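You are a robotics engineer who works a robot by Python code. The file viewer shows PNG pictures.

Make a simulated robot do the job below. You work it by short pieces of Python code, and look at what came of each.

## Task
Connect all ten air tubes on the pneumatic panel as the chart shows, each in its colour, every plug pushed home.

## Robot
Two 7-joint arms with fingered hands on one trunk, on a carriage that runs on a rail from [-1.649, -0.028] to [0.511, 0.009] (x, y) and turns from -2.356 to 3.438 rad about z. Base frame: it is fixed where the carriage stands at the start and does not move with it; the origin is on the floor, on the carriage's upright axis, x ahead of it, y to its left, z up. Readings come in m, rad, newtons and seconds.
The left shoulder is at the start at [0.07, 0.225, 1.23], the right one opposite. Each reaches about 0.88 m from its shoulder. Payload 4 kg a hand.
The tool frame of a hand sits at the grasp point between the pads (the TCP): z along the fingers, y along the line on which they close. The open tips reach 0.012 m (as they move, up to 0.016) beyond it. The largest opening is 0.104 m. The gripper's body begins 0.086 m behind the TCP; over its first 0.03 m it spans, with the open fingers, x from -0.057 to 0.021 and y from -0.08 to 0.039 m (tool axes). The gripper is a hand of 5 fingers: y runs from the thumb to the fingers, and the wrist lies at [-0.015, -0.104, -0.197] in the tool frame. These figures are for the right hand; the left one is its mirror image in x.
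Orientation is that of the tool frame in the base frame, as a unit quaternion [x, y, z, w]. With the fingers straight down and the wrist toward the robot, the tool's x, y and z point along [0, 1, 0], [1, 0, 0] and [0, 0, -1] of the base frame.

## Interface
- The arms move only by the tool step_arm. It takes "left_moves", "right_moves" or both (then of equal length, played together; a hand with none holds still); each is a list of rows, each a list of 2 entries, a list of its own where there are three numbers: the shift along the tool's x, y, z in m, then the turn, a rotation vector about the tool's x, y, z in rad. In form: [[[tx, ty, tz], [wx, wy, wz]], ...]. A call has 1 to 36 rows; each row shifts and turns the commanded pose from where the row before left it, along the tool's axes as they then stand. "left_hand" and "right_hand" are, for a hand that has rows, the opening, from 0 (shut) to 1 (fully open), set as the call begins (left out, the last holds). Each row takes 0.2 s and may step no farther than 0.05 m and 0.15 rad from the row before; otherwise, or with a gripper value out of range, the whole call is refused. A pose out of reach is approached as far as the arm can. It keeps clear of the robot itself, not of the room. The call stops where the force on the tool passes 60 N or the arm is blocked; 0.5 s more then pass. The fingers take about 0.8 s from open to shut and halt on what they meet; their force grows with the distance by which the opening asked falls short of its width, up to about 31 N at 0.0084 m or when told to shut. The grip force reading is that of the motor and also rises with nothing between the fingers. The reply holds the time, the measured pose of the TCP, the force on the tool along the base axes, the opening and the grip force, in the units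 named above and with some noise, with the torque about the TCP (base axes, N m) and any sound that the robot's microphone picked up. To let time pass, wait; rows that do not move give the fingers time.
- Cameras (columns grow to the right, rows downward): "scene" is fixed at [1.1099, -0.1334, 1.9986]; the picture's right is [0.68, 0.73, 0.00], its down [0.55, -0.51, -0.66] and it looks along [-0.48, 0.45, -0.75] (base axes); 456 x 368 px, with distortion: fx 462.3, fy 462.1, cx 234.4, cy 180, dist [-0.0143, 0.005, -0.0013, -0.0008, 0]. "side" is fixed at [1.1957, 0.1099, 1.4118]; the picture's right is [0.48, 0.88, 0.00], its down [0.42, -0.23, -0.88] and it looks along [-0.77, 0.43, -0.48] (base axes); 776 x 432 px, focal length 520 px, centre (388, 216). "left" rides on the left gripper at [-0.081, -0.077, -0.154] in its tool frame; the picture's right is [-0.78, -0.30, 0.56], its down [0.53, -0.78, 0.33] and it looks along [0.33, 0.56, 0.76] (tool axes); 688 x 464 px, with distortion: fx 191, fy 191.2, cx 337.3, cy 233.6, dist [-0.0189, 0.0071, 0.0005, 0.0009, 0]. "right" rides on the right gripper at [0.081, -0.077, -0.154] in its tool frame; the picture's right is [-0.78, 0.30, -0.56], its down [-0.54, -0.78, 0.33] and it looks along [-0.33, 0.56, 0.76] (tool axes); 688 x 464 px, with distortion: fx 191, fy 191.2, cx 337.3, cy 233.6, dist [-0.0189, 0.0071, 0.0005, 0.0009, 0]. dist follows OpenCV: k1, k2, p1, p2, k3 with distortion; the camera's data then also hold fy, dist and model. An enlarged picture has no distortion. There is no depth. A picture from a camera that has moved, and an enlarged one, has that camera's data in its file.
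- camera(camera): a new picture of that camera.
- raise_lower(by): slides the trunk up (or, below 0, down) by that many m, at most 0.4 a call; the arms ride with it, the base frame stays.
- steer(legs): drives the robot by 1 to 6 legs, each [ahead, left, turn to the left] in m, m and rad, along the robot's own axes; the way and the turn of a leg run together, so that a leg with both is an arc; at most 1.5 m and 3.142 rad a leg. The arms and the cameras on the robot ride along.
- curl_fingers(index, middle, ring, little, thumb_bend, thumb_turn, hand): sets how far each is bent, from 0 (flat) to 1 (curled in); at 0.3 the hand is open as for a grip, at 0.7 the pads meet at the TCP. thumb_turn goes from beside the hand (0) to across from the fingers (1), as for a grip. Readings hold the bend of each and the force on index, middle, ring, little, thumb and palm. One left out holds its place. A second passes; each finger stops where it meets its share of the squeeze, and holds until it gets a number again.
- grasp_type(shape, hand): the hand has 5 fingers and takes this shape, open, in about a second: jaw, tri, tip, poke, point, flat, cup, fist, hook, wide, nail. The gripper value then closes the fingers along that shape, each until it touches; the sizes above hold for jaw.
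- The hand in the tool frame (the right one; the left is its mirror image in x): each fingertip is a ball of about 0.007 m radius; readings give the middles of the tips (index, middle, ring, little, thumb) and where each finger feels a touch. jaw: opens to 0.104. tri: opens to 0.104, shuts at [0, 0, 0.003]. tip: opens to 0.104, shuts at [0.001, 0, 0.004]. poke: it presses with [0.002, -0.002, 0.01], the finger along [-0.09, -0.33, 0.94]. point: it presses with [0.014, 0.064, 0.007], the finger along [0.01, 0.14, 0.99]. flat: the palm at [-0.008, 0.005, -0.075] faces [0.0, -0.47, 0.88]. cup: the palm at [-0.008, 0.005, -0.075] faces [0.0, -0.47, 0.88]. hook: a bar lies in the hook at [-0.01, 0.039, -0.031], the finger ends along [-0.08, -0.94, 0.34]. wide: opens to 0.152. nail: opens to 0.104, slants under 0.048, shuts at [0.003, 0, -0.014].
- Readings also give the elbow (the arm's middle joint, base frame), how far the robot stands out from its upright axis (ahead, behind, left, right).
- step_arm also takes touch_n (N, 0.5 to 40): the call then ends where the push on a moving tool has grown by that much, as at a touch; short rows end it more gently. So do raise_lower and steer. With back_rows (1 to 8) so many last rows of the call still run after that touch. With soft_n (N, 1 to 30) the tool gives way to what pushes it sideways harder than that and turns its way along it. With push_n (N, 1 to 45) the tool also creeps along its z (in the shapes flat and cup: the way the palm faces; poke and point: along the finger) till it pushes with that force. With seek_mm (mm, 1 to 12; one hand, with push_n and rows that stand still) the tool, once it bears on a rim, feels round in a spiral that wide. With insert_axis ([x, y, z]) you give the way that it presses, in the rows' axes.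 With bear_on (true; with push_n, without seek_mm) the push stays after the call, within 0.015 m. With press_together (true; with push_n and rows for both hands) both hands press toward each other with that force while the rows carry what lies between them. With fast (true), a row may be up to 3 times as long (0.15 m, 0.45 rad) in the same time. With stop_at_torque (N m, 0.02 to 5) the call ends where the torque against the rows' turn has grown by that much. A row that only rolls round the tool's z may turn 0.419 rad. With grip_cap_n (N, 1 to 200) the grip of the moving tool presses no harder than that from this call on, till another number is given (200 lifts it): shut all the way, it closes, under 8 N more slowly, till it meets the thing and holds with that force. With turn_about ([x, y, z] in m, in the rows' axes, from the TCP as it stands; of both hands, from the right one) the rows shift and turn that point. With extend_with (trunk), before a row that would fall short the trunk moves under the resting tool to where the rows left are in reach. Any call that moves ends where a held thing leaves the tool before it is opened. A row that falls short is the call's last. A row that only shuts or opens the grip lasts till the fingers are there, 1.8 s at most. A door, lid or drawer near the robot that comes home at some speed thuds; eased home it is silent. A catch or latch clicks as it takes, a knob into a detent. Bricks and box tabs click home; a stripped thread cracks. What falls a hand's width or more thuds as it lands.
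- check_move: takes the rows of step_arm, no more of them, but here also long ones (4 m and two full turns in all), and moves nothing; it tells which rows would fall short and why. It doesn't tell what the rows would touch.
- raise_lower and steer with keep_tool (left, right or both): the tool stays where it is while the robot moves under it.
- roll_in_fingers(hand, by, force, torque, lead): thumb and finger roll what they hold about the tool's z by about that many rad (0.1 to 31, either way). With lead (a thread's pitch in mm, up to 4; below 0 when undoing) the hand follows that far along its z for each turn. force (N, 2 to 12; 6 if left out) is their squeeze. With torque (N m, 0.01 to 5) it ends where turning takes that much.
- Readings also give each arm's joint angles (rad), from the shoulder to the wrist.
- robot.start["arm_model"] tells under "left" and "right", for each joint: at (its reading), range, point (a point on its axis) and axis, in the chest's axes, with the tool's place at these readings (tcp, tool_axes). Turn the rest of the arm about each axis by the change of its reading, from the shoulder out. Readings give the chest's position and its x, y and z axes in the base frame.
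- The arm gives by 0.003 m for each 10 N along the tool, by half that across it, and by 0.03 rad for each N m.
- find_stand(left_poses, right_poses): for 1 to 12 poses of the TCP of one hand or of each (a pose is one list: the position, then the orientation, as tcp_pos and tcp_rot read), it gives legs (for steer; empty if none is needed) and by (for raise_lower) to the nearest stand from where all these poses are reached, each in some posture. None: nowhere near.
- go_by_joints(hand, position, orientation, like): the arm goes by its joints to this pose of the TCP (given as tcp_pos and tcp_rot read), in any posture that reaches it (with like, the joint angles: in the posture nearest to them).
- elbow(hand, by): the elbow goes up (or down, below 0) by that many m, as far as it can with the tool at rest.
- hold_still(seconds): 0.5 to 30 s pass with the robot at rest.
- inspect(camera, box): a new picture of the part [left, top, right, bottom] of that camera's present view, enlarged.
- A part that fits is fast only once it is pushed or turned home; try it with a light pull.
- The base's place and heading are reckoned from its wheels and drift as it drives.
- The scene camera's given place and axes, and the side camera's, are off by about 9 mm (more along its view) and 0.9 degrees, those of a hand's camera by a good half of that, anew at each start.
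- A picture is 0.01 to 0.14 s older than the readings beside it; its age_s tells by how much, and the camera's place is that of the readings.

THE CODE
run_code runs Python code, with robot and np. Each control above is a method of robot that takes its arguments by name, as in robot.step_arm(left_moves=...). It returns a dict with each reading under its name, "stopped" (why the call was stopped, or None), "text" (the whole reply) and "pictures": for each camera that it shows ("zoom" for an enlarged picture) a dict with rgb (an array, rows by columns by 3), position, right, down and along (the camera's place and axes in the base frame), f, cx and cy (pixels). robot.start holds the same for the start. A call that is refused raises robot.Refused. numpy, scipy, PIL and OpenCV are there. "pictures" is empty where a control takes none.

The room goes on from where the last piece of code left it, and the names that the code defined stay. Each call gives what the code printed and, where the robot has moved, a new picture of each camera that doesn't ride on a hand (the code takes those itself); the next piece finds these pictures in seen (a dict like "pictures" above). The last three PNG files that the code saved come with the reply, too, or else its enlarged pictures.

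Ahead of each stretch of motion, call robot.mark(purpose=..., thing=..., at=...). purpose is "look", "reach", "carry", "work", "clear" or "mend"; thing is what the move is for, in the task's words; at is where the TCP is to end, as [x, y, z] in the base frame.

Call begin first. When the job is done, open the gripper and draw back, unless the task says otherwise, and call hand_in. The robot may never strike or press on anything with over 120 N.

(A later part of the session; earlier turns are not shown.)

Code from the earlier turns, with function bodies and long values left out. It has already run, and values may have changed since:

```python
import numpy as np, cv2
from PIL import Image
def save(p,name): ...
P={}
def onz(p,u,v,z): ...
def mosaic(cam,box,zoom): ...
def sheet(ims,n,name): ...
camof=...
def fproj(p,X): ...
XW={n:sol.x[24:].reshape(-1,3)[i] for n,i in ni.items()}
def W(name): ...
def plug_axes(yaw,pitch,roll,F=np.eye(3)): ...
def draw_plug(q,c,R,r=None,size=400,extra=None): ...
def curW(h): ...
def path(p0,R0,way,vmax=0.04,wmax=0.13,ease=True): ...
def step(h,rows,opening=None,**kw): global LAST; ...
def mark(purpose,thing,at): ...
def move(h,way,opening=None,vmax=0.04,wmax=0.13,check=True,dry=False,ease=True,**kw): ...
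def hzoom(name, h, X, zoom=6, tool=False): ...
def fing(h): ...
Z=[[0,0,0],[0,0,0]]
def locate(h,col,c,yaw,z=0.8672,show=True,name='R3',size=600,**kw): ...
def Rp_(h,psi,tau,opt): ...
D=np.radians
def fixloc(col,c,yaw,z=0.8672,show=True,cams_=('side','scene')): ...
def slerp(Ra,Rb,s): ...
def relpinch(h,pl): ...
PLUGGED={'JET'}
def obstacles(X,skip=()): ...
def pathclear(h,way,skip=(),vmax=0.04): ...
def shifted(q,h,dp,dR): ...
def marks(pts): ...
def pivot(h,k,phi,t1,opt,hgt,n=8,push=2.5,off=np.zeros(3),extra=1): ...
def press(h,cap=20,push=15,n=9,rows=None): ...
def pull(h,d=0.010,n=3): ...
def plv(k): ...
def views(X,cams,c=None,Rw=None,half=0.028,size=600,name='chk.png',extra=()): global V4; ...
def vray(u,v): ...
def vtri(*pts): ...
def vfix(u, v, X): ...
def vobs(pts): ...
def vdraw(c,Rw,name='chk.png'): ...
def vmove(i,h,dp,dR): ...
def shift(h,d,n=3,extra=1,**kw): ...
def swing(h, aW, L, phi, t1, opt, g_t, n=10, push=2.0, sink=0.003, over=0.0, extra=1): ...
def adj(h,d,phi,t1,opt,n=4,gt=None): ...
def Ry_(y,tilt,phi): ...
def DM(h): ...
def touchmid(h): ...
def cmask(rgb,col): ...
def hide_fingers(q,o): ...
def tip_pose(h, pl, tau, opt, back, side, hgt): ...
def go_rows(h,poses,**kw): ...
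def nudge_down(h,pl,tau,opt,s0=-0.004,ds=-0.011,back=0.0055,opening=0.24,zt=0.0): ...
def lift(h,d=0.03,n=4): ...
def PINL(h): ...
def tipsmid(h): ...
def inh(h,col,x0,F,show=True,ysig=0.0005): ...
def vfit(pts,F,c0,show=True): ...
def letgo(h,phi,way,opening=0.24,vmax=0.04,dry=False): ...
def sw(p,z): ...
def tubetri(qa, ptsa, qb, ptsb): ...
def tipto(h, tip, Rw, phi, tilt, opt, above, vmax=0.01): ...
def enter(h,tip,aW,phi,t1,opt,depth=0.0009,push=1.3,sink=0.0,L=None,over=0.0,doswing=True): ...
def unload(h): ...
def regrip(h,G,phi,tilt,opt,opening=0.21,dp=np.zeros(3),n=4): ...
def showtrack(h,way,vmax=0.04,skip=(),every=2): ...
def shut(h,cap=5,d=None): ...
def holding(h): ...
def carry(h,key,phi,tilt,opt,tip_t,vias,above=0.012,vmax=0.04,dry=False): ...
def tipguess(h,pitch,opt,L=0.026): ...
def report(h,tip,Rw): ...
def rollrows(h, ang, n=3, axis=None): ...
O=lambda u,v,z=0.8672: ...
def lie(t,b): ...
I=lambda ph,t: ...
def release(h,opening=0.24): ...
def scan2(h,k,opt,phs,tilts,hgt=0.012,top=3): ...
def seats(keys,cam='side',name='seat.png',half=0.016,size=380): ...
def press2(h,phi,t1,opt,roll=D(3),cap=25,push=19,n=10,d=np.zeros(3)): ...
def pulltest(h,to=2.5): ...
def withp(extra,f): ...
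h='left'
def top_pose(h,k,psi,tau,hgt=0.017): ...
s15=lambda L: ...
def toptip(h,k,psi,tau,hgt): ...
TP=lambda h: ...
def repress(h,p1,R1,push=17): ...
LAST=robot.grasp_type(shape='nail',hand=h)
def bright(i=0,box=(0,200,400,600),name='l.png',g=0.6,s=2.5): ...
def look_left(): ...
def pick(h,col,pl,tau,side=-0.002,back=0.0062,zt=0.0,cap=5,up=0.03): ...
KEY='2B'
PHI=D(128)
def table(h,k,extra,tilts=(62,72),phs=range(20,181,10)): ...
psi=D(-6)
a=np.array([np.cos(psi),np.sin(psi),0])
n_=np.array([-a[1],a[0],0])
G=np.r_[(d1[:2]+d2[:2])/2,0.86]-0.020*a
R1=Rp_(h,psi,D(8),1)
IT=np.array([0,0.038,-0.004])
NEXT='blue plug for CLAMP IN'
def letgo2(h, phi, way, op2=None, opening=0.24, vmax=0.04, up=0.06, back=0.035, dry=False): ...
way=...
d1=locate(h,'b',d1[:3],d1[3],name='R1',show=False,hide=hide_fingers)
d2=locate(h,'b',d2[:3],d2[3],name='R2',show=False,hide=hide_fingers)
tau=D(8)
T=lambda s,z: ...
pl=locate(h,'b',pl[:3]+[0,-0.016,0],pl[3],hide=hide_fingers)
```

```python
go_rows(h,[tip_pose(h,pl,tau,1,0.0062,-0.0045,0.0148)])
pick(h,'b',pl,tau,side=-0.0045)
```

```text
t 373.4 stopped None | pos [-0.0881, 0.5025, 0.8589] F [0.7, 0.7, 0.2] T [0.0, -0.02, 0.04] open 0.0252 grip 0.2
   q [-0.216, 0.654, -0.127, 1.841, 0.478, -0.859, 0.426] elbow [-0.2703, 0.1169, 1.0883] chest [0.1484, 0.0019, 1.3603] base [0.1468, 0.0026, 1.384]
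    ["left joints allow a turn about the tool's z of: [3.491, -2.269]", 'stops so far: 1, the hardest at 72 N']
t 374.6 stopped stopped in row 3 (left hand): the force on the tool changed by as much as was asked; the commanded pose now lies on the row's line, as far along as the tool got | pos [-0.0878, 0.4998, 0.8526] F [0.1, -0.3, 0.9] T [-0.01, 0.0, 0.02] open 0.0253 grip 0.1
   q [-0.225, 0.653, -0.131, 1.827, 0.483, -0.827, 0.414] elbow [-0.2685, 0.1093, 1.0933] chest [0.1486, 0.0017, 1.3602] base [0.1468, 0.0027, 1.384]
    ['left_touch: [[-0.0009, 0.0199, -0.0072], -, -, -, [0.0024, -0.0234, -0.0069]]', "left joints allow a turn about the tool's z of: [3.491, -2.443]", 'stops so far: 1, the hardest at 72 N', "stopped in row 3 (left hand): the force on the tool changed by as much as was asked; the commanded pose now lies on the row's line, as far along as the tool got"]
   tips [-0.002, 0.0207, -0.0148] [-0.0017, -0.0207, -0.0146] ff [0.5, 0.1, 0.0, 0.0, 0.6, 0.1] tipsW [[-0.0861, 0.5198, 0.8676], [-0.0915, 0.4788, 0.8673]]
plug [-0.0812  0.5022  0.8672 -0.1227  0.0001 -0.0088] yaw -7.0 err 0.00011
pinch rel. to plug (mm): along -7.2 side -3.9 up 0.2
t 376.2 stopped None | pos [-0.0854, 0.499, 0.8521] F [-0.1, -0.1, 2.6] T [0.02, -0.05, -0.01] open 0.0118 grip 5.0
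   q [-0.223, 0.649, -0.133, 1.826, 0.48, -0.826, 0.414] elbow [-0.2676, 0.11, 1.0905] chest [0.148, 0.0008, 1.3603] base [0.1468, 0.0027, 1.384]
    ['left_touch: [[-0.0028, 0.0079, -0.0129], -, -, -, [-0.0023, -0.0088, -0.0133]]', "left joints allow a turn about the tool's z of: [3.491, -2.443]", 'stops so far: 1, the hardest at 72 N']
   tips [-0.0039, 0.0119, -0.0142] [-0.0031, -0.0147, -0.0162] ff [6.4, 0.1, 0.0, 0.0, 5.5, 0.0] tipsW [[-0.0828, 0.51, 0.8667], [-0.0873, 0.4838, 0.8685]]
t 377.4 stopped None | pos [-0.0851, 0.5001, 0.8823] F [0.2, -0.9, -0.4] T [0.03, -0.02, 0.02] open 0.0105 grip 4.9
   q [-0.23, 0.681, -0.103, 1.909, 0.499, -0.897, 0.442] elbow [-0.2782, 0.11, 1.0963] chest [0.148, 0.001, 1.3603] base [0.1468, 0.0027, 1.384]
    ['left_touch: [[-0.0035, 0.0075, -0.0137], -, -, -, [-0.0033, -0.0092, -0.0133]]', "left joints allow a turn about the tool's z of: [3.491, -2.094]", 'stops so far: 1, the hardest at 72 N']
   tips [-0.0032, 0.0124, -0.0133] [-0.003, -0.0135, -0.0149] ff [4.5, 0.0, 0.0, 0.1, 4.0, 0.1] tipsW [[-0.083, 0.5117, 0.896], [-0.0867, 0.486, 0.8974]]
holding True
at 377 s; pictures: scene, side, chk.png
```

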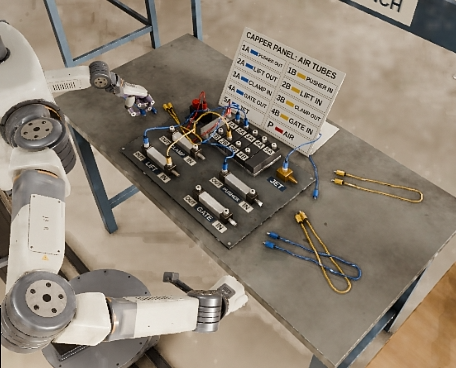

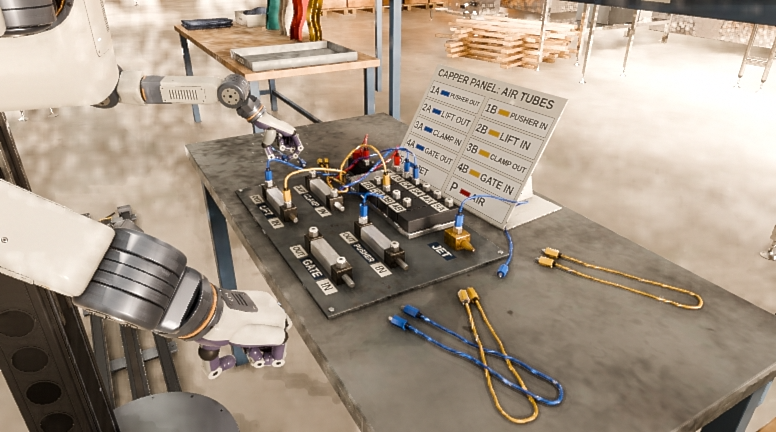

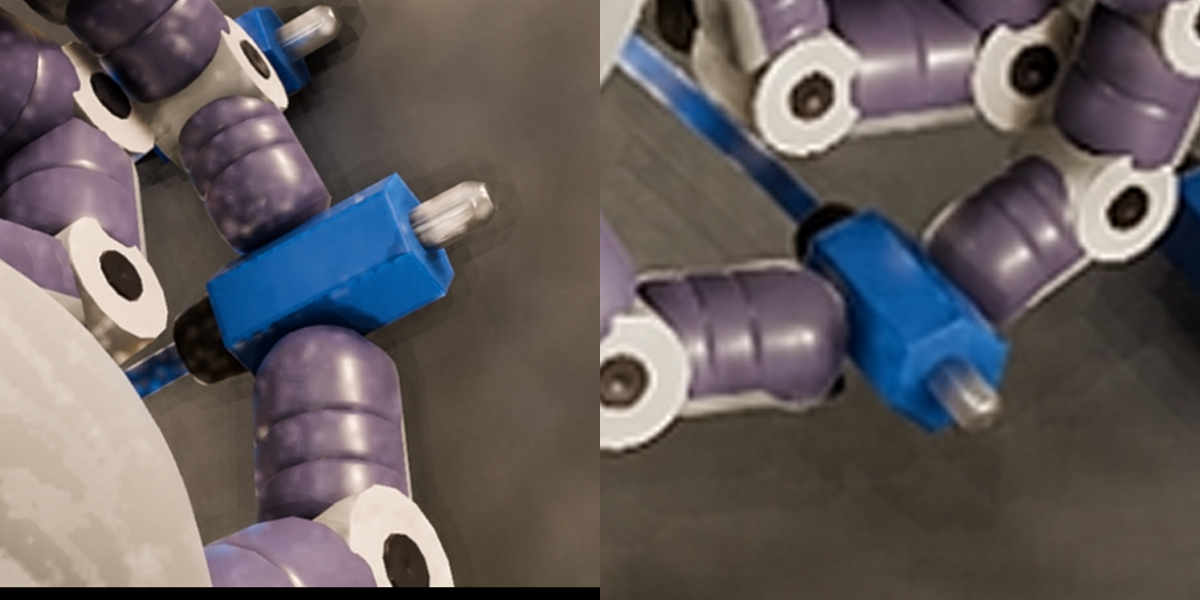

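```python
KEY='CLAMP_IN'; PHI=D(143)
vias=[(-0.08,0.50,0.945,0.02),(-0.035,0.495,1.02,0.12),(0.07,0.495,1.045,0.42),(0.175,0.51,1.025,0.8)]
carry(h,KEY,PHI,D(62),1,tipguess(h,3,1),vias,above=0.009,dry=True)
scan2(h,KEY,1,[143],[62,70,73],top=4)
```

```text
path clear (0.0256, 'i_tip', 'pCLAMP_IN', 15)
0 [-0.085  0.5    0.898] (0.0447, 't_tip', 'table') [-0.22  0.71 -0.1   1.95  0.51 -0.93  0.47] 0.0 0.56 [-0.28  0.12  1.1 ]
2 [-0.075  0.499  0.963] (0.1095, 't_tip', 'table') [-0.17  0.8  -0.1   2.12  0.51 -1.1   0.56] 0.0 0.39 [-0.3   0.13  1.12]
4 [-0.032  0.495  1.021] (0.1373, 't_ip', 'pLIFT_OUT') [ 0.03  0.81 -0.27  2.28  0.41 -1.37  0.66] 0.0 0.23 [-0.29  0.18  1.12]
6 [0.031 0.495 1.041] (0.1134, 't_ip', 'pLIFT_OUT') [ 0.31  0.66 -0.63  2.3   0.13 -1.65  0.64] 0.0 0.21 [-0.24  0.25  1.1 ]
8 [0.094 0.496 1.044] (0.1053, 't_ip', 'pLIFT_OUT') [ 0.48  0.46 -0.91  2.2  -0.14 -1.81  0.53] 0.0 0.19 [-0.17  0.29  1.09]
10 [0.154 0.503 1.036] (0.1076, 't_ip', 'pLIFT_IN') [ 0.55  0.27 -1.09  2.   -0.36 -1.85  0.4 ] 0.0 0.15 [-0.1   0.3   1.08]
12 [0.177 0.517 1.013] (0.087, 't_ip', 'pLIFT_IN') [ 0.54  0.18 -1.17  1.81 -0.53 -1.78  0.28] 0.0 0.23 [-0.07  0.3   1.08]
14 [0.18  0.533 0.955] (0.0371, 'i_tip', 'pCLAMP_IN') [ 0.48  0.15 -1.2   1.58 -0.69 -1.61  0.28] 0.0 0.4 [-0.06  0.28  1.06]
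15 [0.18  0.533 0.943] (0.0256, 'i_tip', 'pCLAMP_IN') [ 0.44  0.13 -1.18  1.55 -0.73 -1.57  0.27] 0.0 0.44 [-0.06  0.27  1.06]
16 rows; check: every row is in reach
left fingertips at the last pose, as now bent (base frame): [[0.199, 0.535, 0.946], [0.216, 0.504, 0.976], [0.213, 0.503, 0.994], [0.212, 0.502, 1.007], [0.184, 0.513, 0.947]]
CLAMP_IN 143 62 [(21.3, 'i_tip', 'CLAMP'), (24.9, 'flange', 'pLIFT_IN'), (35.7, 'cam', 'panel'), (43.7, 'cam', 'table')]
CLAMP_IN 143 70 [(11.8, 'cam', 'panel'), (19.8, 'cam', 'table'), (19.9, 'flange', 'pLIFT_IN'), (20.9, 'i_tip', 'CLAMP')]
CLAMP_IN 143 73 [(2.9, 'cam', 'panel'), (10.9, 'cam', 'table'), (18.8, 'flange', 'pLIFT_IN'), (20.7, 'i_dip', 'CLAMP')]
at 377 s; pictures: scene, side
```

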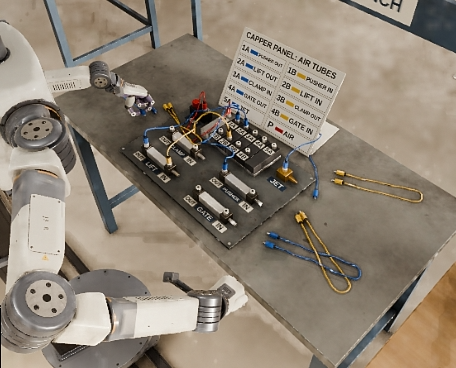

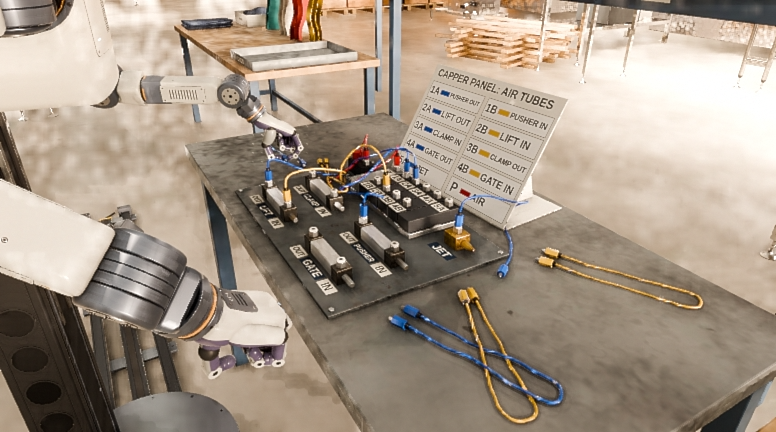

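```python
mark('carry','blue plug to CLAMP IN',XW[KEY]+[-0.02,0.015,0.03])
carry(h,KEY,PHI,D(62),1,tipguess(h,3,1),vias,above=0.009)
print(holding(h))
views(XW[KEY]+[0,0,0.012],['left','side'],half=0.026); bright(box=(0,150,500,600),s=2.2)
```

```text
path clear (0.0256, 'i_tip', 'pCLAMP_IN', 15)
t 381.1 stopped None | pos [0.1805, 0.5349, 0.9418] F [-0.5, -0.1, -0.6] T [0.02, -0.02, -0.01] open 0.01 grip 5.4
   q [0.55, 0.168, -1.318, 1.541, -0.606, -1.637, 0.374] elbow [-0.0675, 0.2999, 1.0758] chest [0.1479, 0.0011, 1.3604] base [0.1468, 0.0027, 1.384]
    ['left_touch: [[-0.0038, 0.0057, -0.0149], -, -, -, [-0.0032, -0.0091, -0.0131]]', "left joints allow a turn about the tool's z of: [2.443, -1.047]", 'stops so far: 1, the hardest at 72 N']
   tips [-0.003, 0.0106, -0.0141] [-0.003, -0.0135, -0.0149] ff [5.1, 0.1, 0.1, 0.0, 5.0, 0.0] tipsW [[0.1971, 0.5348, 0.9458], [0.1833, 0.5151, 0.9462]]
True
at 381 s; pictures: scene, side, chk.png, l.png
```

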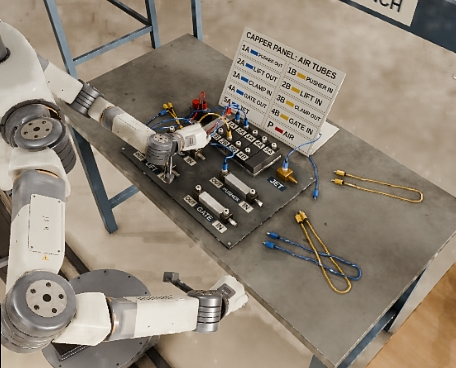

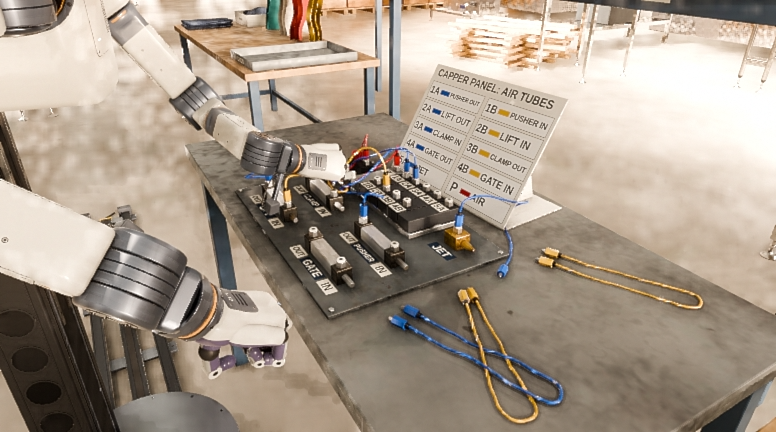

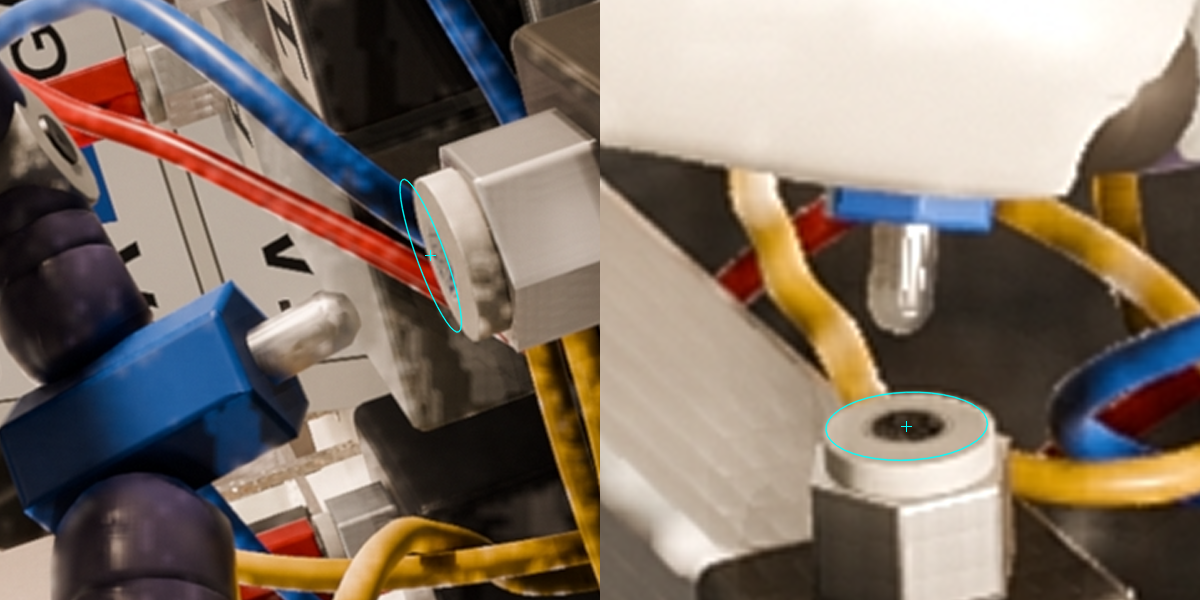

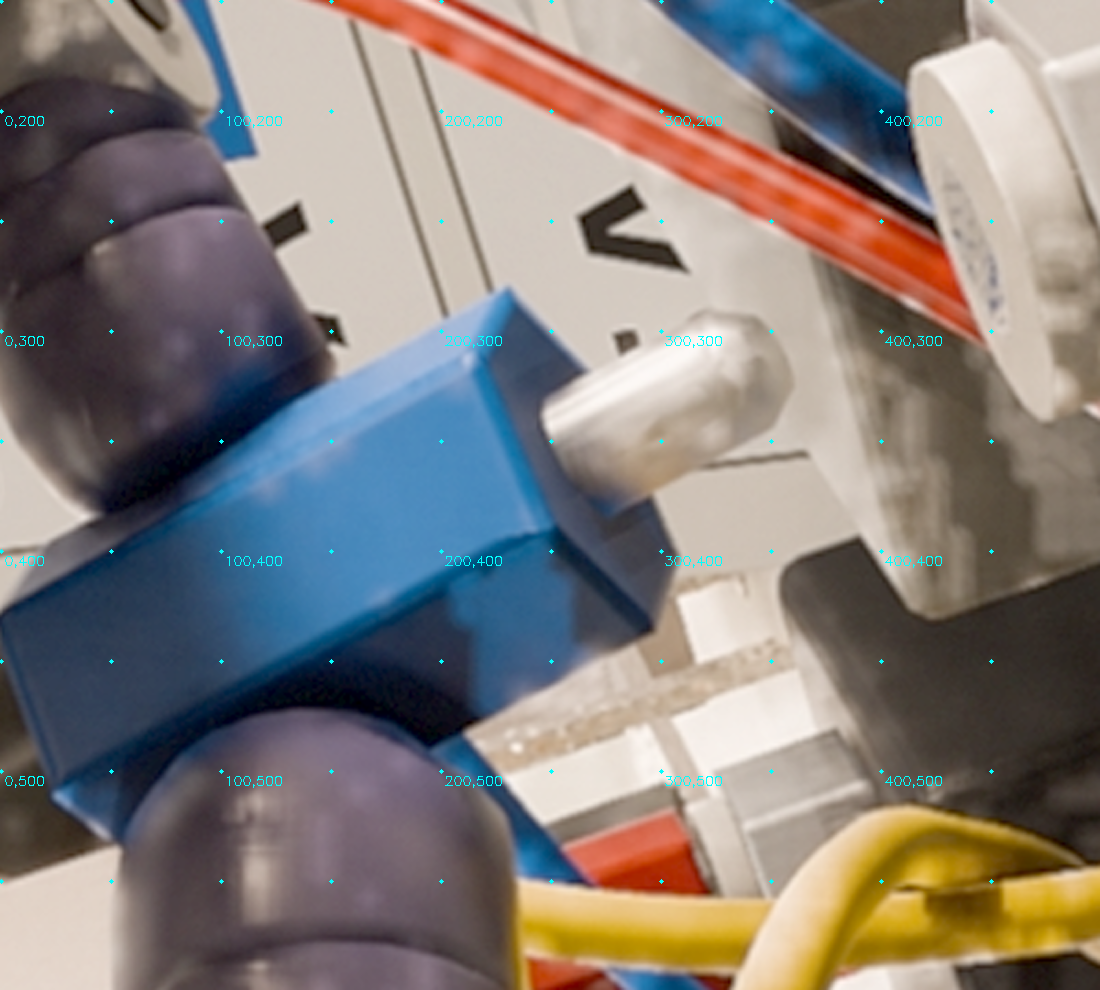

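```python
vfix(443.5,261,XW[KEY]); vfix(908,426,XW[KEY])
p,R=curW(h); c0=p+R@tipguess(h,3,1,0.005)
cW,Rw,tip=vfit([('tip',349,313),('tip',900,326),('front',231,281),('front',214,311),('front',248,392),('front',295,437),('front',307,404),('rear',0,430),('rear',24,511),('front',992,229),('front',832,218)],R@Rp_(h,0,D(3),1).T,c0)
report(h,tip,Rw); print((vtri((349,313),(900,326))-XW[KEY])*1000)
```

```text
res [[0.3, -0.3], [-0.1, -0.1], [-0.1, -0.4], [-0.0, -0.3], [0.1, 0.1], [0.4, 0.4], [0.5, 0.1], [-0.6, -0.1], [-0.1, 0.2], [0.1, -0.1], [0.0, -0.4]]
tip-port [-1.7  0.3  8.9] a [ 0.312 -0.273 -0.91 ] lean 24.5
L 0.0247 pinch off axis [-0.      0.0001 -0.    ] a_t [-0.997 -0.03   0.067] pitch 3.8 corner in tool [-0.04  0.98 -0.18]
tri [0.1975 0.5181 0.923 ] [0.2 0.2]
[-1.8334  0.3934  8.9778]
at 381 s; pictures: chk.png
```

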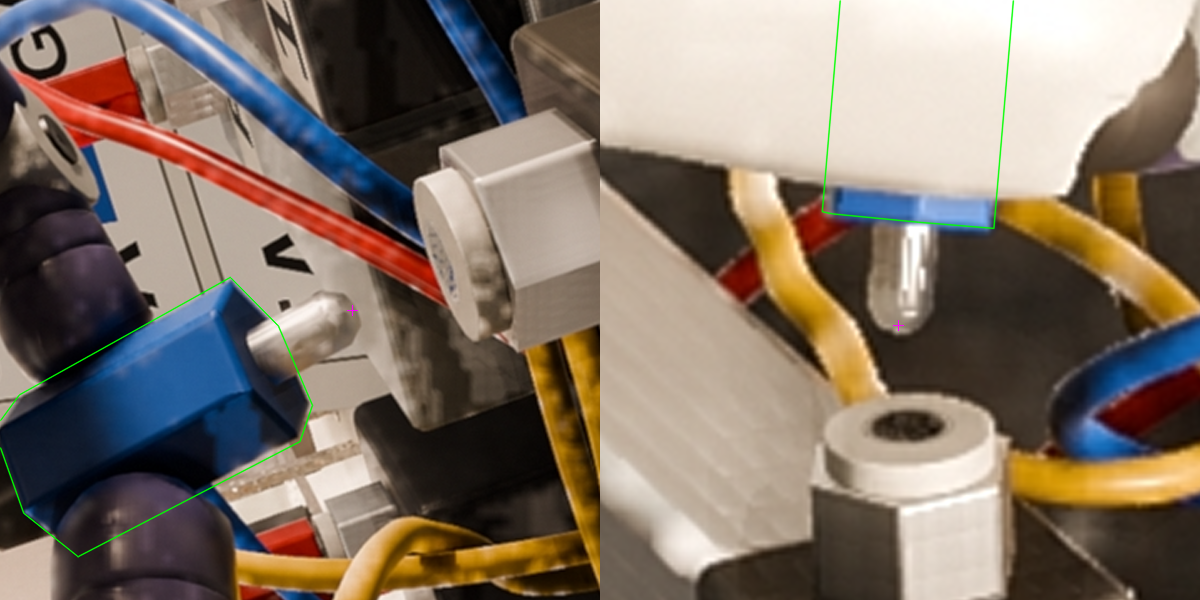

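```python
enter(h,tip,Rw[:,0],PHI,D(71.5),1,push=1.5,over=D(1.5))
views(XW[KEY]+[0,0,0.012],['left','side'],half=0.026)
```

```text
t 382.4 stopped None | pos [0.1828, 0.5331, 0.9336] F [-0.1, -0.7, 1.0] T [0.0, -0.01, 0.02] open 0.0099 grip 5.5
   q [0.553, 0.161, -1.34, 1.511, -0.607, -1.634, 0.403] elbow [-0.0611, 0.2985, 1.0768] chest [0.1481, 0.0011, 1.3601] base [0.1468, 0.0027, 1.384]
    ['left_touch: [[-0.0033, 0.0076, -0.0142], -, -, -, [-0.0025, -0.008, -0.0129]]', "left joints allow a turn about the tool's z of: [2.443, -1.047]", 'stops so far: 1, the hardest at 72 N']
clear (0.0203, 'cam', 'panel')
t 384.2 stopped None | pos [0.1901, 0.5267, 0.9356] F [0.8, 1.3, 1.4] T [0.02, 0.02, 0.02] open 0.0099 grip 4.9
   q [0.56, 0.096, -1.415, 1.401, -0.716, -1.696, 0.374] elbow [-0.0387, 0.2949, 1.0748] chest [0.1479, 0.002, 1.3615] base [0.1468, 0.0027, 1.384]
    ['left_touch: [[-0.0035, 0.0065, -0.0145], -, -, -, [-0.0019, -0.008, -0.014]]', "left joints allow a turn about the tool's z of: [2.094, -0.873]", 'stops so far: 1, the hardest at 72 N']
   tips [-0.003, 0.0106, -0.0141] [-0.003, -0.0135, -0.0149] ff [4.9, 0.1, 0.1, 0.1, 4.2, 0.1] tipsW [[0.2071, 0.5264, 0.9371], [0.1933, 0.5066, 0.9375]]
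pinch rel port [ 0.0005 -0.0013  0.0227]
at 384 s; pictures: scene, side, chk.png
```

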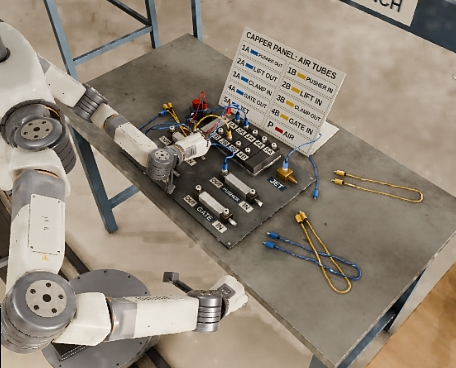

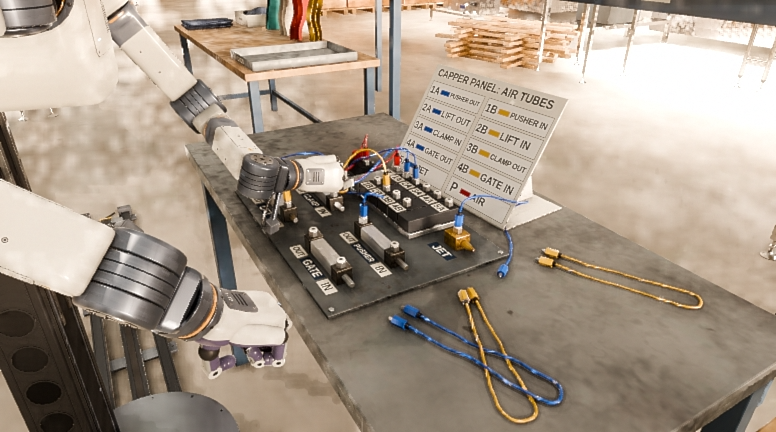

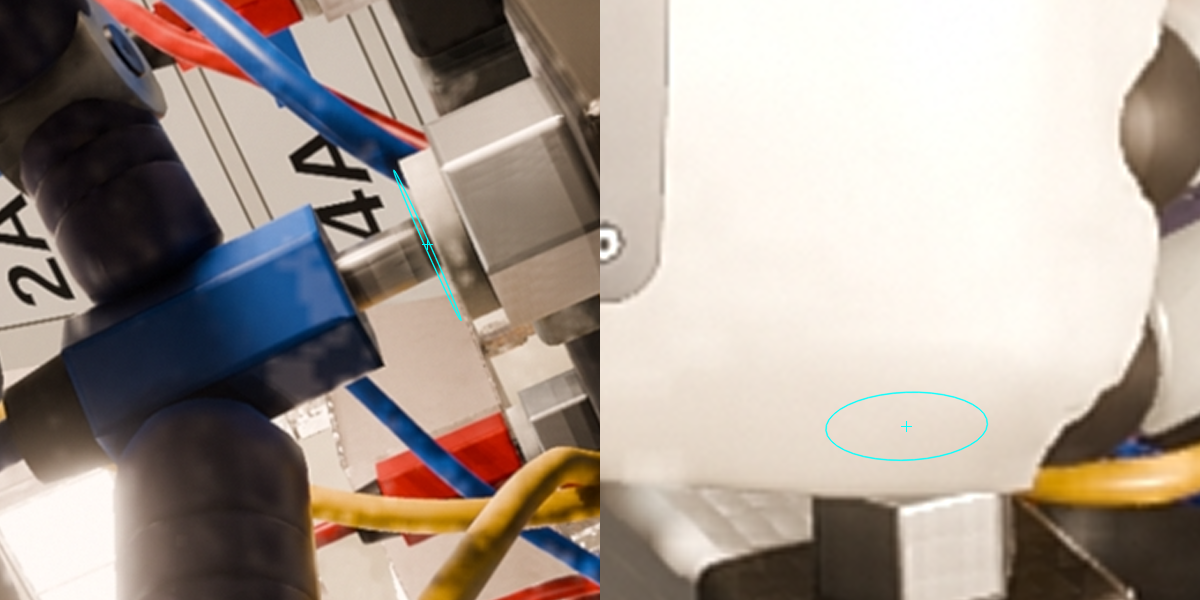

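```python
b=np.array([np.cos(PHI),np.sin(PHI),0])
snap=press2(h,PHI,D(71.5),1,roll=D(2),d=-0.001*b); print(snap)
views(XW[KEY]+[0,0,0.008],['left'],half=0.022)
```

```text
clear at home (0.0038, 'cam', 'panel')
t 386.4 stopped None | pos [0.1903, 0.5269, 0.9248] F [-1.9, 4.5, 15.2] T [-0.1, -0.14, 0.03] open 0.0068 grip 24.7
   q [0.545, 0.091, -1.422, 1.36, -0.754, -1.663, 0.449] elbow [-0.04, 0.2906, 1.0715] chest [0.147, 0.0008, 1.3598] base [0.1468, 0.0027, 1.386]
    ['left_touch: [[-0.0029, 0.0065, -0.0127], -, -, -, [-0.0013, -0.0068, -0.0128]]', "left joints allow a turn about the tool's z of: [2.094, -0.698]", 'heard: snap', 'stops so far: 1, the hardest at 72 N']
   tips [-0.003, 0.0104, -0.013] [0.0006, -0.0123, -0.0158] ff [21.9, 0.0, 0.0, 0.1, 21.0, 0.0] tipsW [[0.2063, 0.5269, 0.9267], [0.1938, 0.5077, 0.9299]]
moved [  0.2   0.2 -10.8]
True
at 386 s; pictures: scene, side, chk.png
```

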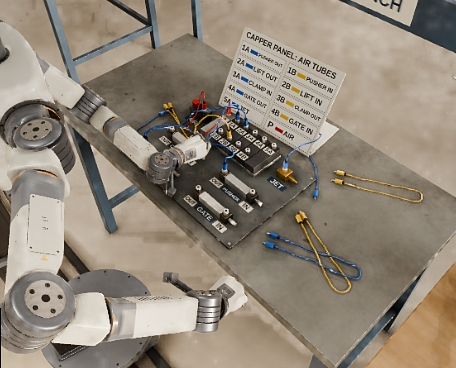

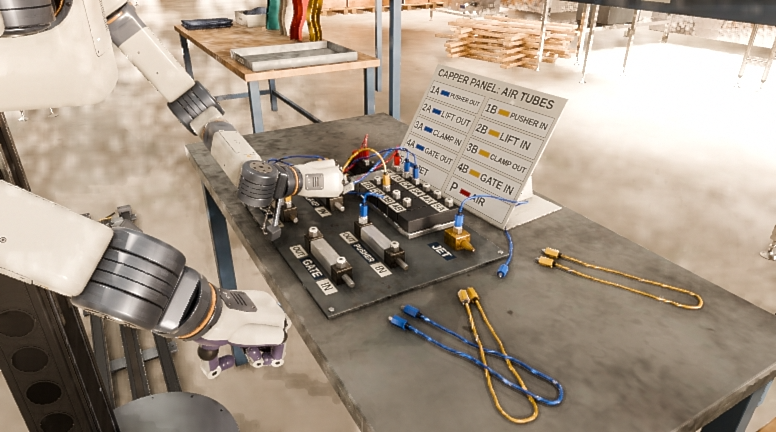

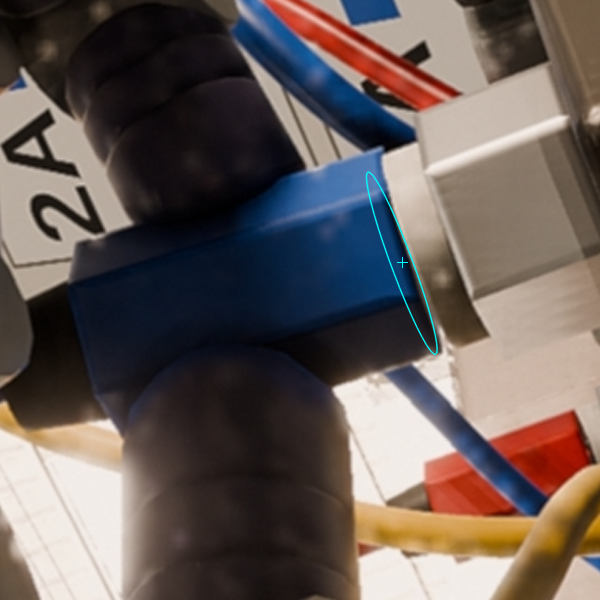

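```python
ok=pulltest(h,1.5); print(ok); PLUGGED.add(KEY)
views(XW[KEY]+[0,0,0.008],['left'],half=0.022,size=450)
look_left()
```

```text
t 387.5 stopped None | pos [0.1903, 0.5276, 0.9274] F [0.1, 0.8, -1.5] T [0.08, 0.05, -0.03] open 0.0056 grip 24.7
   q [0.545, 0.096, -1.419, 1.377, -0.749, -1.672, 0.429] elbow [-0.0375, 0.2928, 1.0706] chest [0.1485, 0.0025, 1.3607] base [0.1468, 0.0027, 1.384]
    ['left_touch: [[-0.0043, 0.0059, -0.0126], -, -, -, [-0.0034, -0.007, -0.0127]]', "left joints allow a turn about the tool's z of: [2.269, -0.873]", 'stops so far: 1, the hardest at 72 N']
moved [-0.   0.7  2.6]
t 388.2 stopped None | pos [0.1903, 0.5276, 0.9274] F [-0.1, 2.3, -2.2] T [0.08, 0.03, 0.01] open 0.0056 grip 25.0
   q [0.545, 0.096, -1.421, 1.377, -0.75, -1.672, 0.431] elbow [-0.0375, 0.2928, 1.0706] chest [0.1484, 0.0026, 1.3609] base [0.1468, 0.0027, 1.384]
    ['left_touch: [[-0.0038, 0.006, -0.0129], -, -, -, [-0.0035, -0.0069, -0.013]]', "left joints allow a turn about the tool's z of: [2.269, -0.873]", 'stops so far: 1, the hardest at 72 N']
moved [0. 0. 0.]
True
at 388 s; pictures: scene, side, chk.png, md.png, ms.png
```

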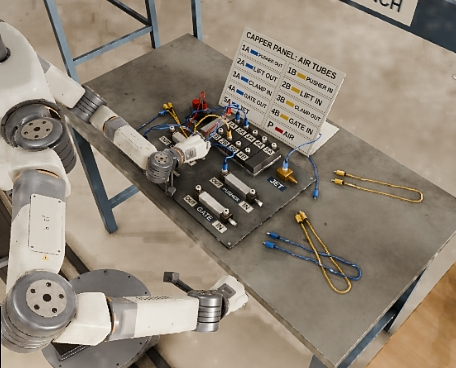

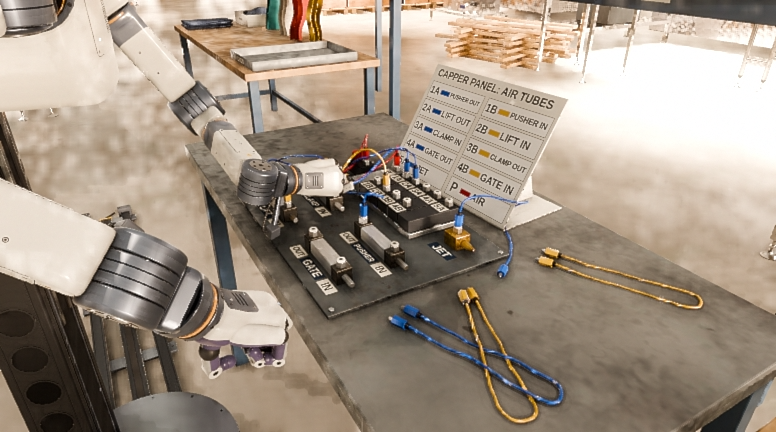

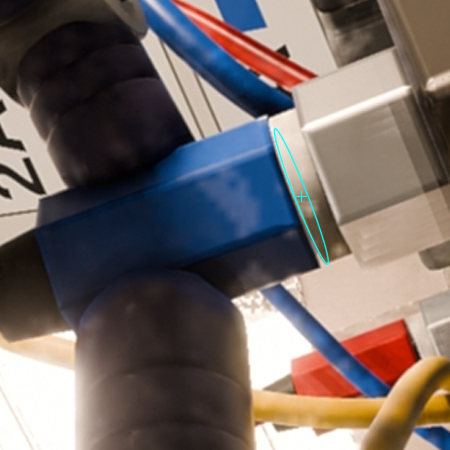

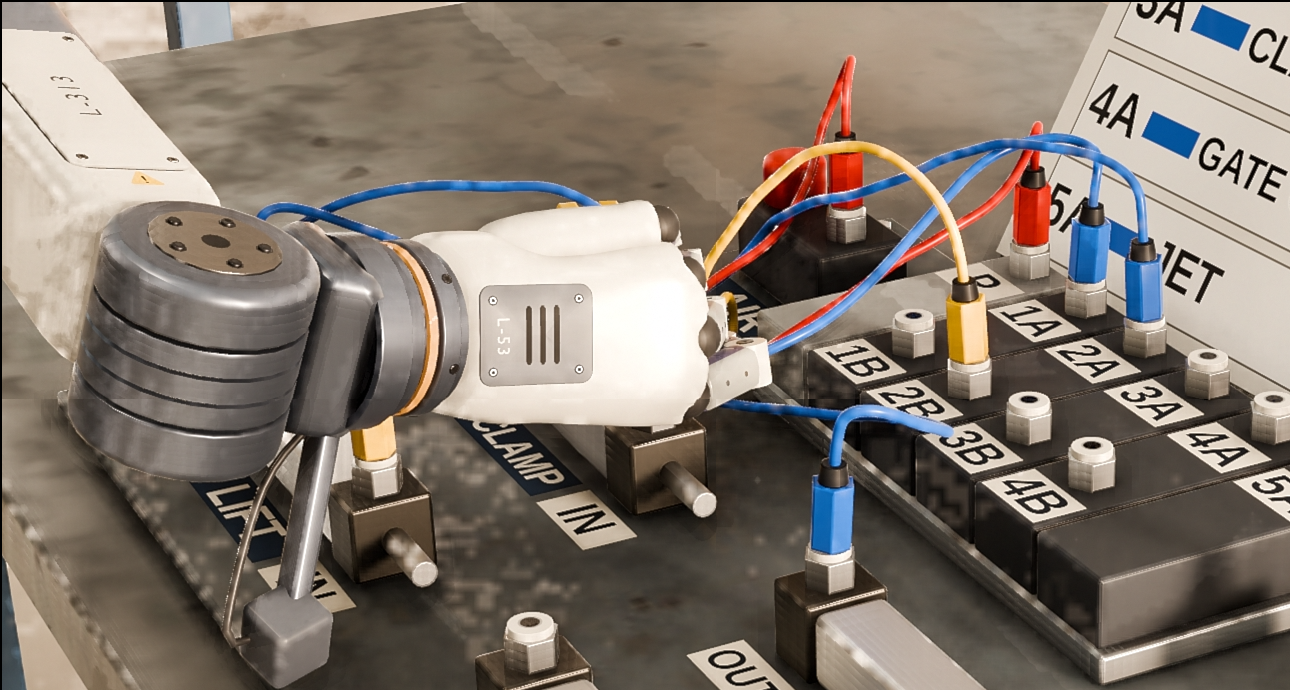

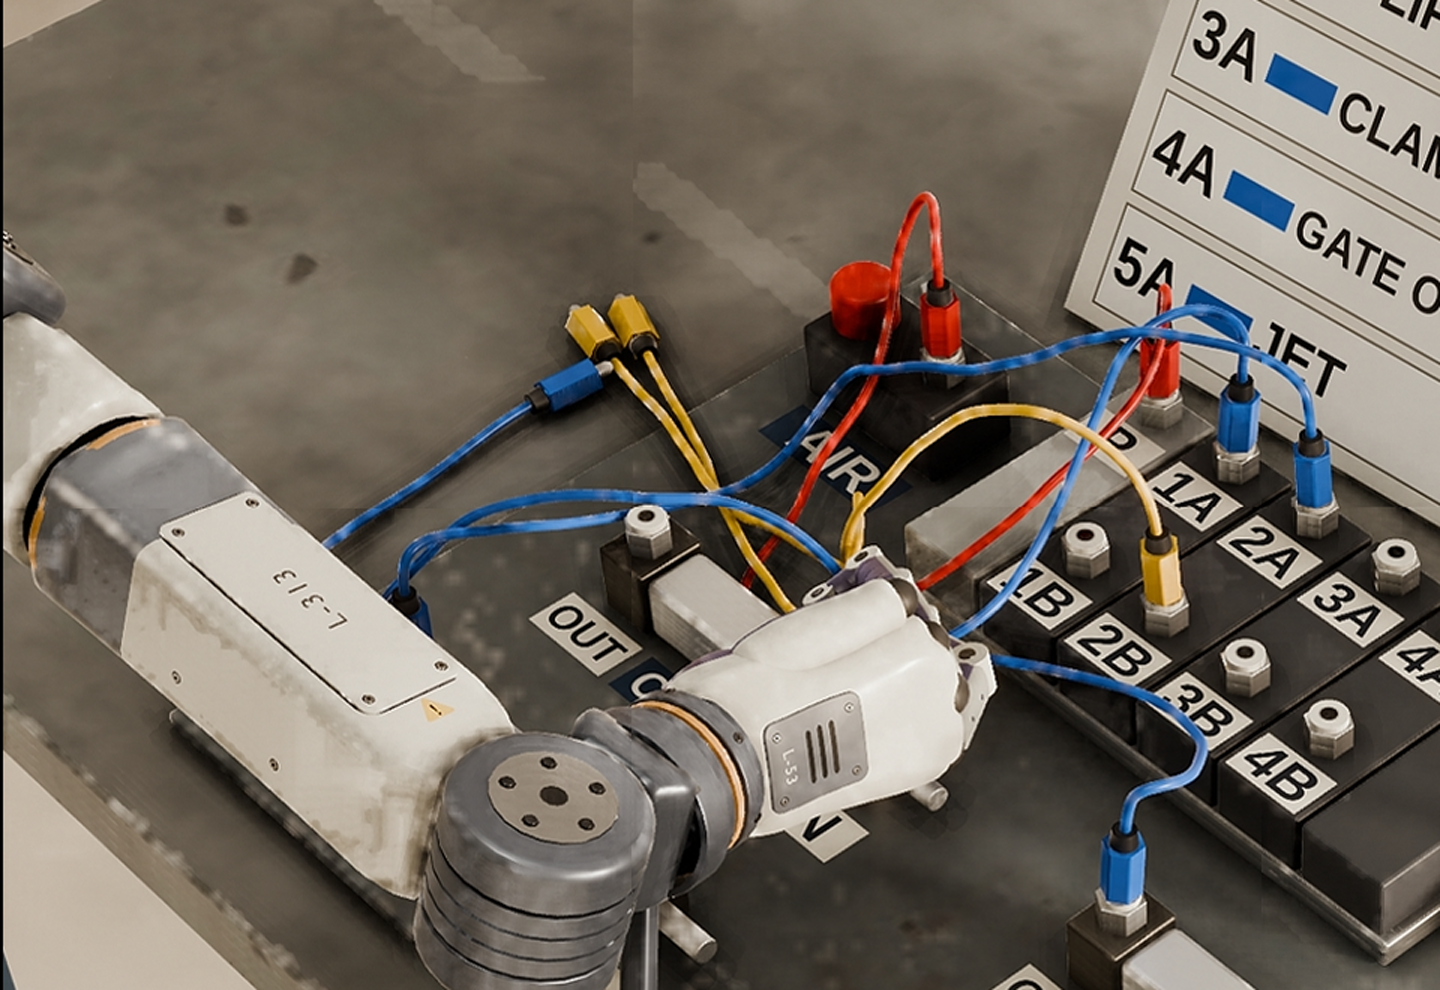

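```python
qs_=W('ms'); t=onz(qs_,*s15([(610,368)])[0],0.8672); b=onz(qs_,*s15([(530,403)])[0],0.8672); g=lie(t,b); print(g,np.degrees(g[3]))
pl=fixloc('b',g[:3],g[3],cams_=('scene',))
for uv in [(480,440),(420,480),(330,545)]: print(onz(qs_,*s15([uv])[0],0.864).round(3))
tau=D(8); p1,R1=tip_pose(h,pl,tau,1,0.0062,0.003,0.04)
way=[(np.array([0.20,0.50,1.04]),0.2),(np.array([0.09,0.53,1.06]),0.55),(np.array([-0.02,0.56,1.02]),0.9),(p1+[0,0,0.04],1.0),(p1,R1)]
NEXT='blue plug for 3A'; letgo2(h,PHI,way,dry=True)
```

```text
[-0.0563  0.5681  0.8672  1.4508] 83.12223203228577
plug [-0.0576  0.5683  0.8672  1.5289 -0.0002  0.0246] yaw 87.6 err 0.00052
[-0.057  0.523  0.864]
[-0.053  0.49   0.864]
[-0.046  0.441  0.864]
path clear (0.0175, 'cam', 'panel', 0)
23 rows; check: every row is in reach
left fingertips at the last pose, as now bent (base frame): [[-0.07, 0.565, 0.9], [-0.058, 0.546, 0.942], [-0.057, 0.528, 0.947], [-0.057, 0.516, 0.951], [-0.048, 0.562, 0.901]]
0 [0.199 0.52  0.937] (0.0175, 'cam', 'panel') [ 0.51  0.07 -1.36  1.39 -0.81 -1.67  0.37] 0.0 0.34 [-0.03  0.28  1.06]
2 [0.217 0.505 0.993] (0.0526, 't_ip', 'pLIFT_IN') [ 0.44 -0.05 -1.2   1.45 -0.97 -1.77  0.34] 0.0 0.24 [0.   0.25 1.06]
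4 [0.201 0.5   1.04 ] (0.0845, 't_ip', 'pLIFT_IN') [ 0.38 -0.13 -1.03  1.54 -1.13 -1.84  0.34] 0.0 0.17 [0.02 0.23 1.05]
6 [0.174 0.504 1.05 ] (0.096, 't_ip', 'pLIFT_IN') [ 0.33 -0.17 -0.88  1.57 -1.24 -1.85  0.45] 0.0 0.16 [0.04 0.22 1.05]
8 [0.139 0.515 1.057] (0.1141, 't_ip', 'pLIFT_IN') [ 0.31 -0.2  -0.74  1.62 -1.28 -1.86  0.56] 0.0 0.14 [0.04 0.21 1.05]
10 [0.102 0.527 1.06 ] (0.1345, 't_ip', 'pLIFT_OUT') [ 0.31 -0.2  -0.6   1.66 -1.28 -1.88  0.69] 0.0 0.12 [0.04 0.21 1.05]
12 [0.068 0.537 1.058] (0.1356, 't_ip', 'pCLAMP_OUT') [ 0.32 -0.21 -0.46  1.7  -1.25 -1.91  0.82] 0.0 0.1 [0.04 0.22 1.05]
14 [0.034 0.547 1.049] (0.1294, 't_ip', 'pCLAMP_OUT') [ 0.34 -0.21 -0.32  1.72 -1.18 -1.92  0.97] 0.0 0.09 [0.04 0.22 1.05]
16 [0.001 0.557 1.034] (0.1226, 't_ip', 'pCLAMP_OUT') [ 0.35 -0.2  -0.18  1.73 -1.09 -1.92  1.12] 0.0 0.09 [0.03 0.23 1.05]
18 [-0.033  0.561  1.005] (0.1134, 't_ip', 'pCLAMP_OUT') [ 0.33 -0.17 -0.05  1.74 -0.97 -1.89  1.28] 0.0 0.12 [0.02 0.23 1.05]
20 [-0.061  0.563  0.924] (0.0655, 't_ip', 'panel') [ 0.26 -0.13  0.06  1.63 -0.81 -1.75  1.53] 0.0 0.26 [0.   0.21 1.04]
22 [-0.061  0.563  0.885] (0.0271, 't_ip', 'panel') [ 0.23 -0.09  0.02  1.53 -0.75 -1.69  1.64] 0.0 0.31 [-0.01  0.2   1.04]
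at 388 s; pictures: scene, side, chk.png
```

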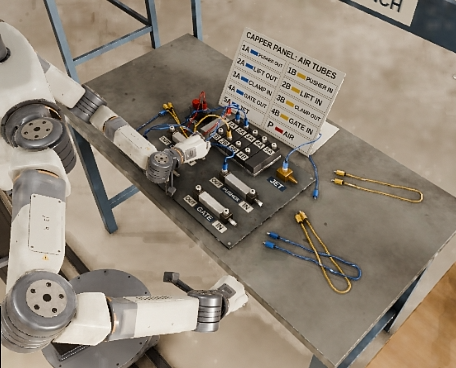

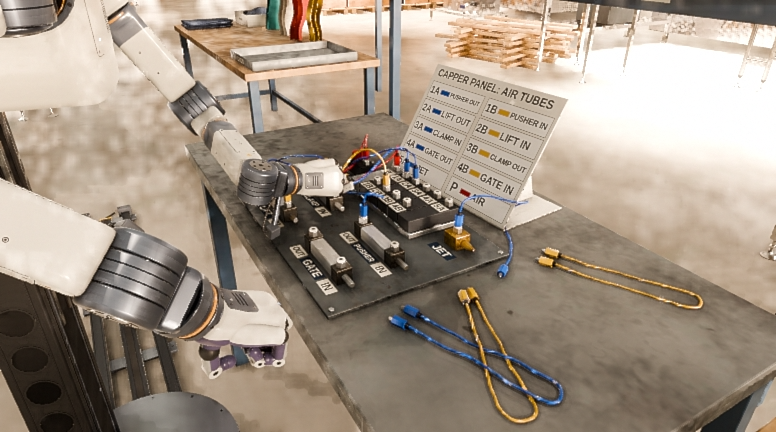

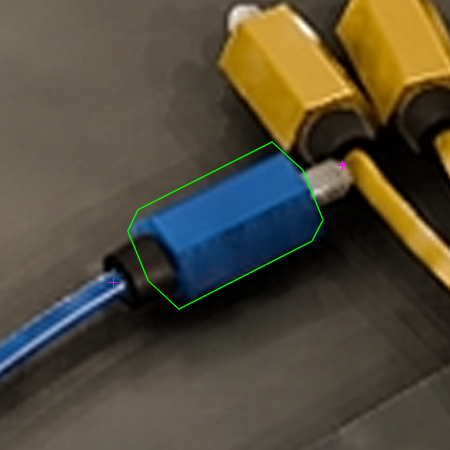

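```python
pl=np.r_[(pl[:3]+g[:3])/2,D(85)]; p1,R1=tip_pose(h,pl,tau,1,0.0062,0.003,0.04)
way=[(np.array([0.20,0.50,1.04]),0.2),(np.array([0.09,0.54,1.05]),0.55),(np.array([-0.02,0.565,1.01]),0.9),(p1+[0,0,0.04],1.0),(p1,R1)]
letgo2(h,PHI,way); fing(h)
pl=locate(h,'b',pl[:3],pl[3],hide=hide_fingers); relpinch(h,pl)
hzoom('h1',h,pl[:3]+[0.01,0,0],zoom=3); q=W('h1'); im=q['rgb'].copy()
for y in (0.52,0.55,0.58,0.61):
    u,v=fproj(q,np.array([-0.010,y,0.868]))[0]; cv2.drawMarker(im,(int(u),int(v)),(0,255,0),cv2.MARKER_CROSS,11,1)
Image.fromarray(cv2.resize(im,None,fx=1.6,fy=1.6,interpolation=cv2.INTER_CUBIC)).save('l.png')
P['md']=mosaic('side',[225,125,440,240],6); camof['md']='side'; save(P['md'],'md.png')
```

```text
path clear (0.0173, 'cam', 'panel', 0)
23 rows; check: every row is in reach
left fingertips at the last pose, as now bent (base frame): [[-0.07, 0.566, 0.9], [-0.058, 0.547, 0.943], [-0.059, 0.529, 0.947], [-0.059, 0.516, 0.951], [-0.048, 0.562, 0.901]]
t 389.1 stopped None | pos [0.1916, 0.5257, 0.9268] F [0.5, 1.5, 0.7] T [-0.01, 0.01, 0.0] open 0.0274 grip 0.1
   q [0.545, 0.094, -1.419, 1.377, -0.749, -1.67, 0.431] elbow [-0.0408, 0.2915, 1.0707] chest [0.1486, 0.0021, 1.3609] base [0.1468, 0.0027, 1.384]
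    ["left joints allow a turn about the tool's z of: [2.094, -0.873]", 'stops so far: 1, the hardest at 72 N']
t 394.2 stopped None | pos [-0.0621, 0.5637, 0.887] F [-0.2, -0.5, -0.1] T [0.01, 0.01, 0.01] open 0.0259 grip 0.2
   q [0.22, -0.012, -0.056, 1.555, -0.67, -1.714, 1.653] elbow [-0.0377, 0.2049, 1.0329] chest [0.1482, 0.002, 1.3611] base [0.1468, 0.0027, 1.384]
    ["left joints allow a turn about the tool's z of: [5.411, -2.094]", 'stops so far: 1, the hardest at 72 N']
   tips [-0.0024, 0.0195, -0.0138] [-0.0019, -0.0211, -0.0159] ff [0.0, 0.1, 0.1, 0.0, 0.0, 0.0] tipsW [[-0.0822, 0.5654, 0.9011], [-0.0419, 0.5609, 0.9029]]
plug [-0.0558  0.5677  0.8672  1.5144  0.0001  0.0207] yaw 86.8 err 0.00014
pinch rel. to plug (mm): along -4.8 side 6.0 up 34.8
at 394 s; pictures: scene, side, chk.png, l.png, md.png
```

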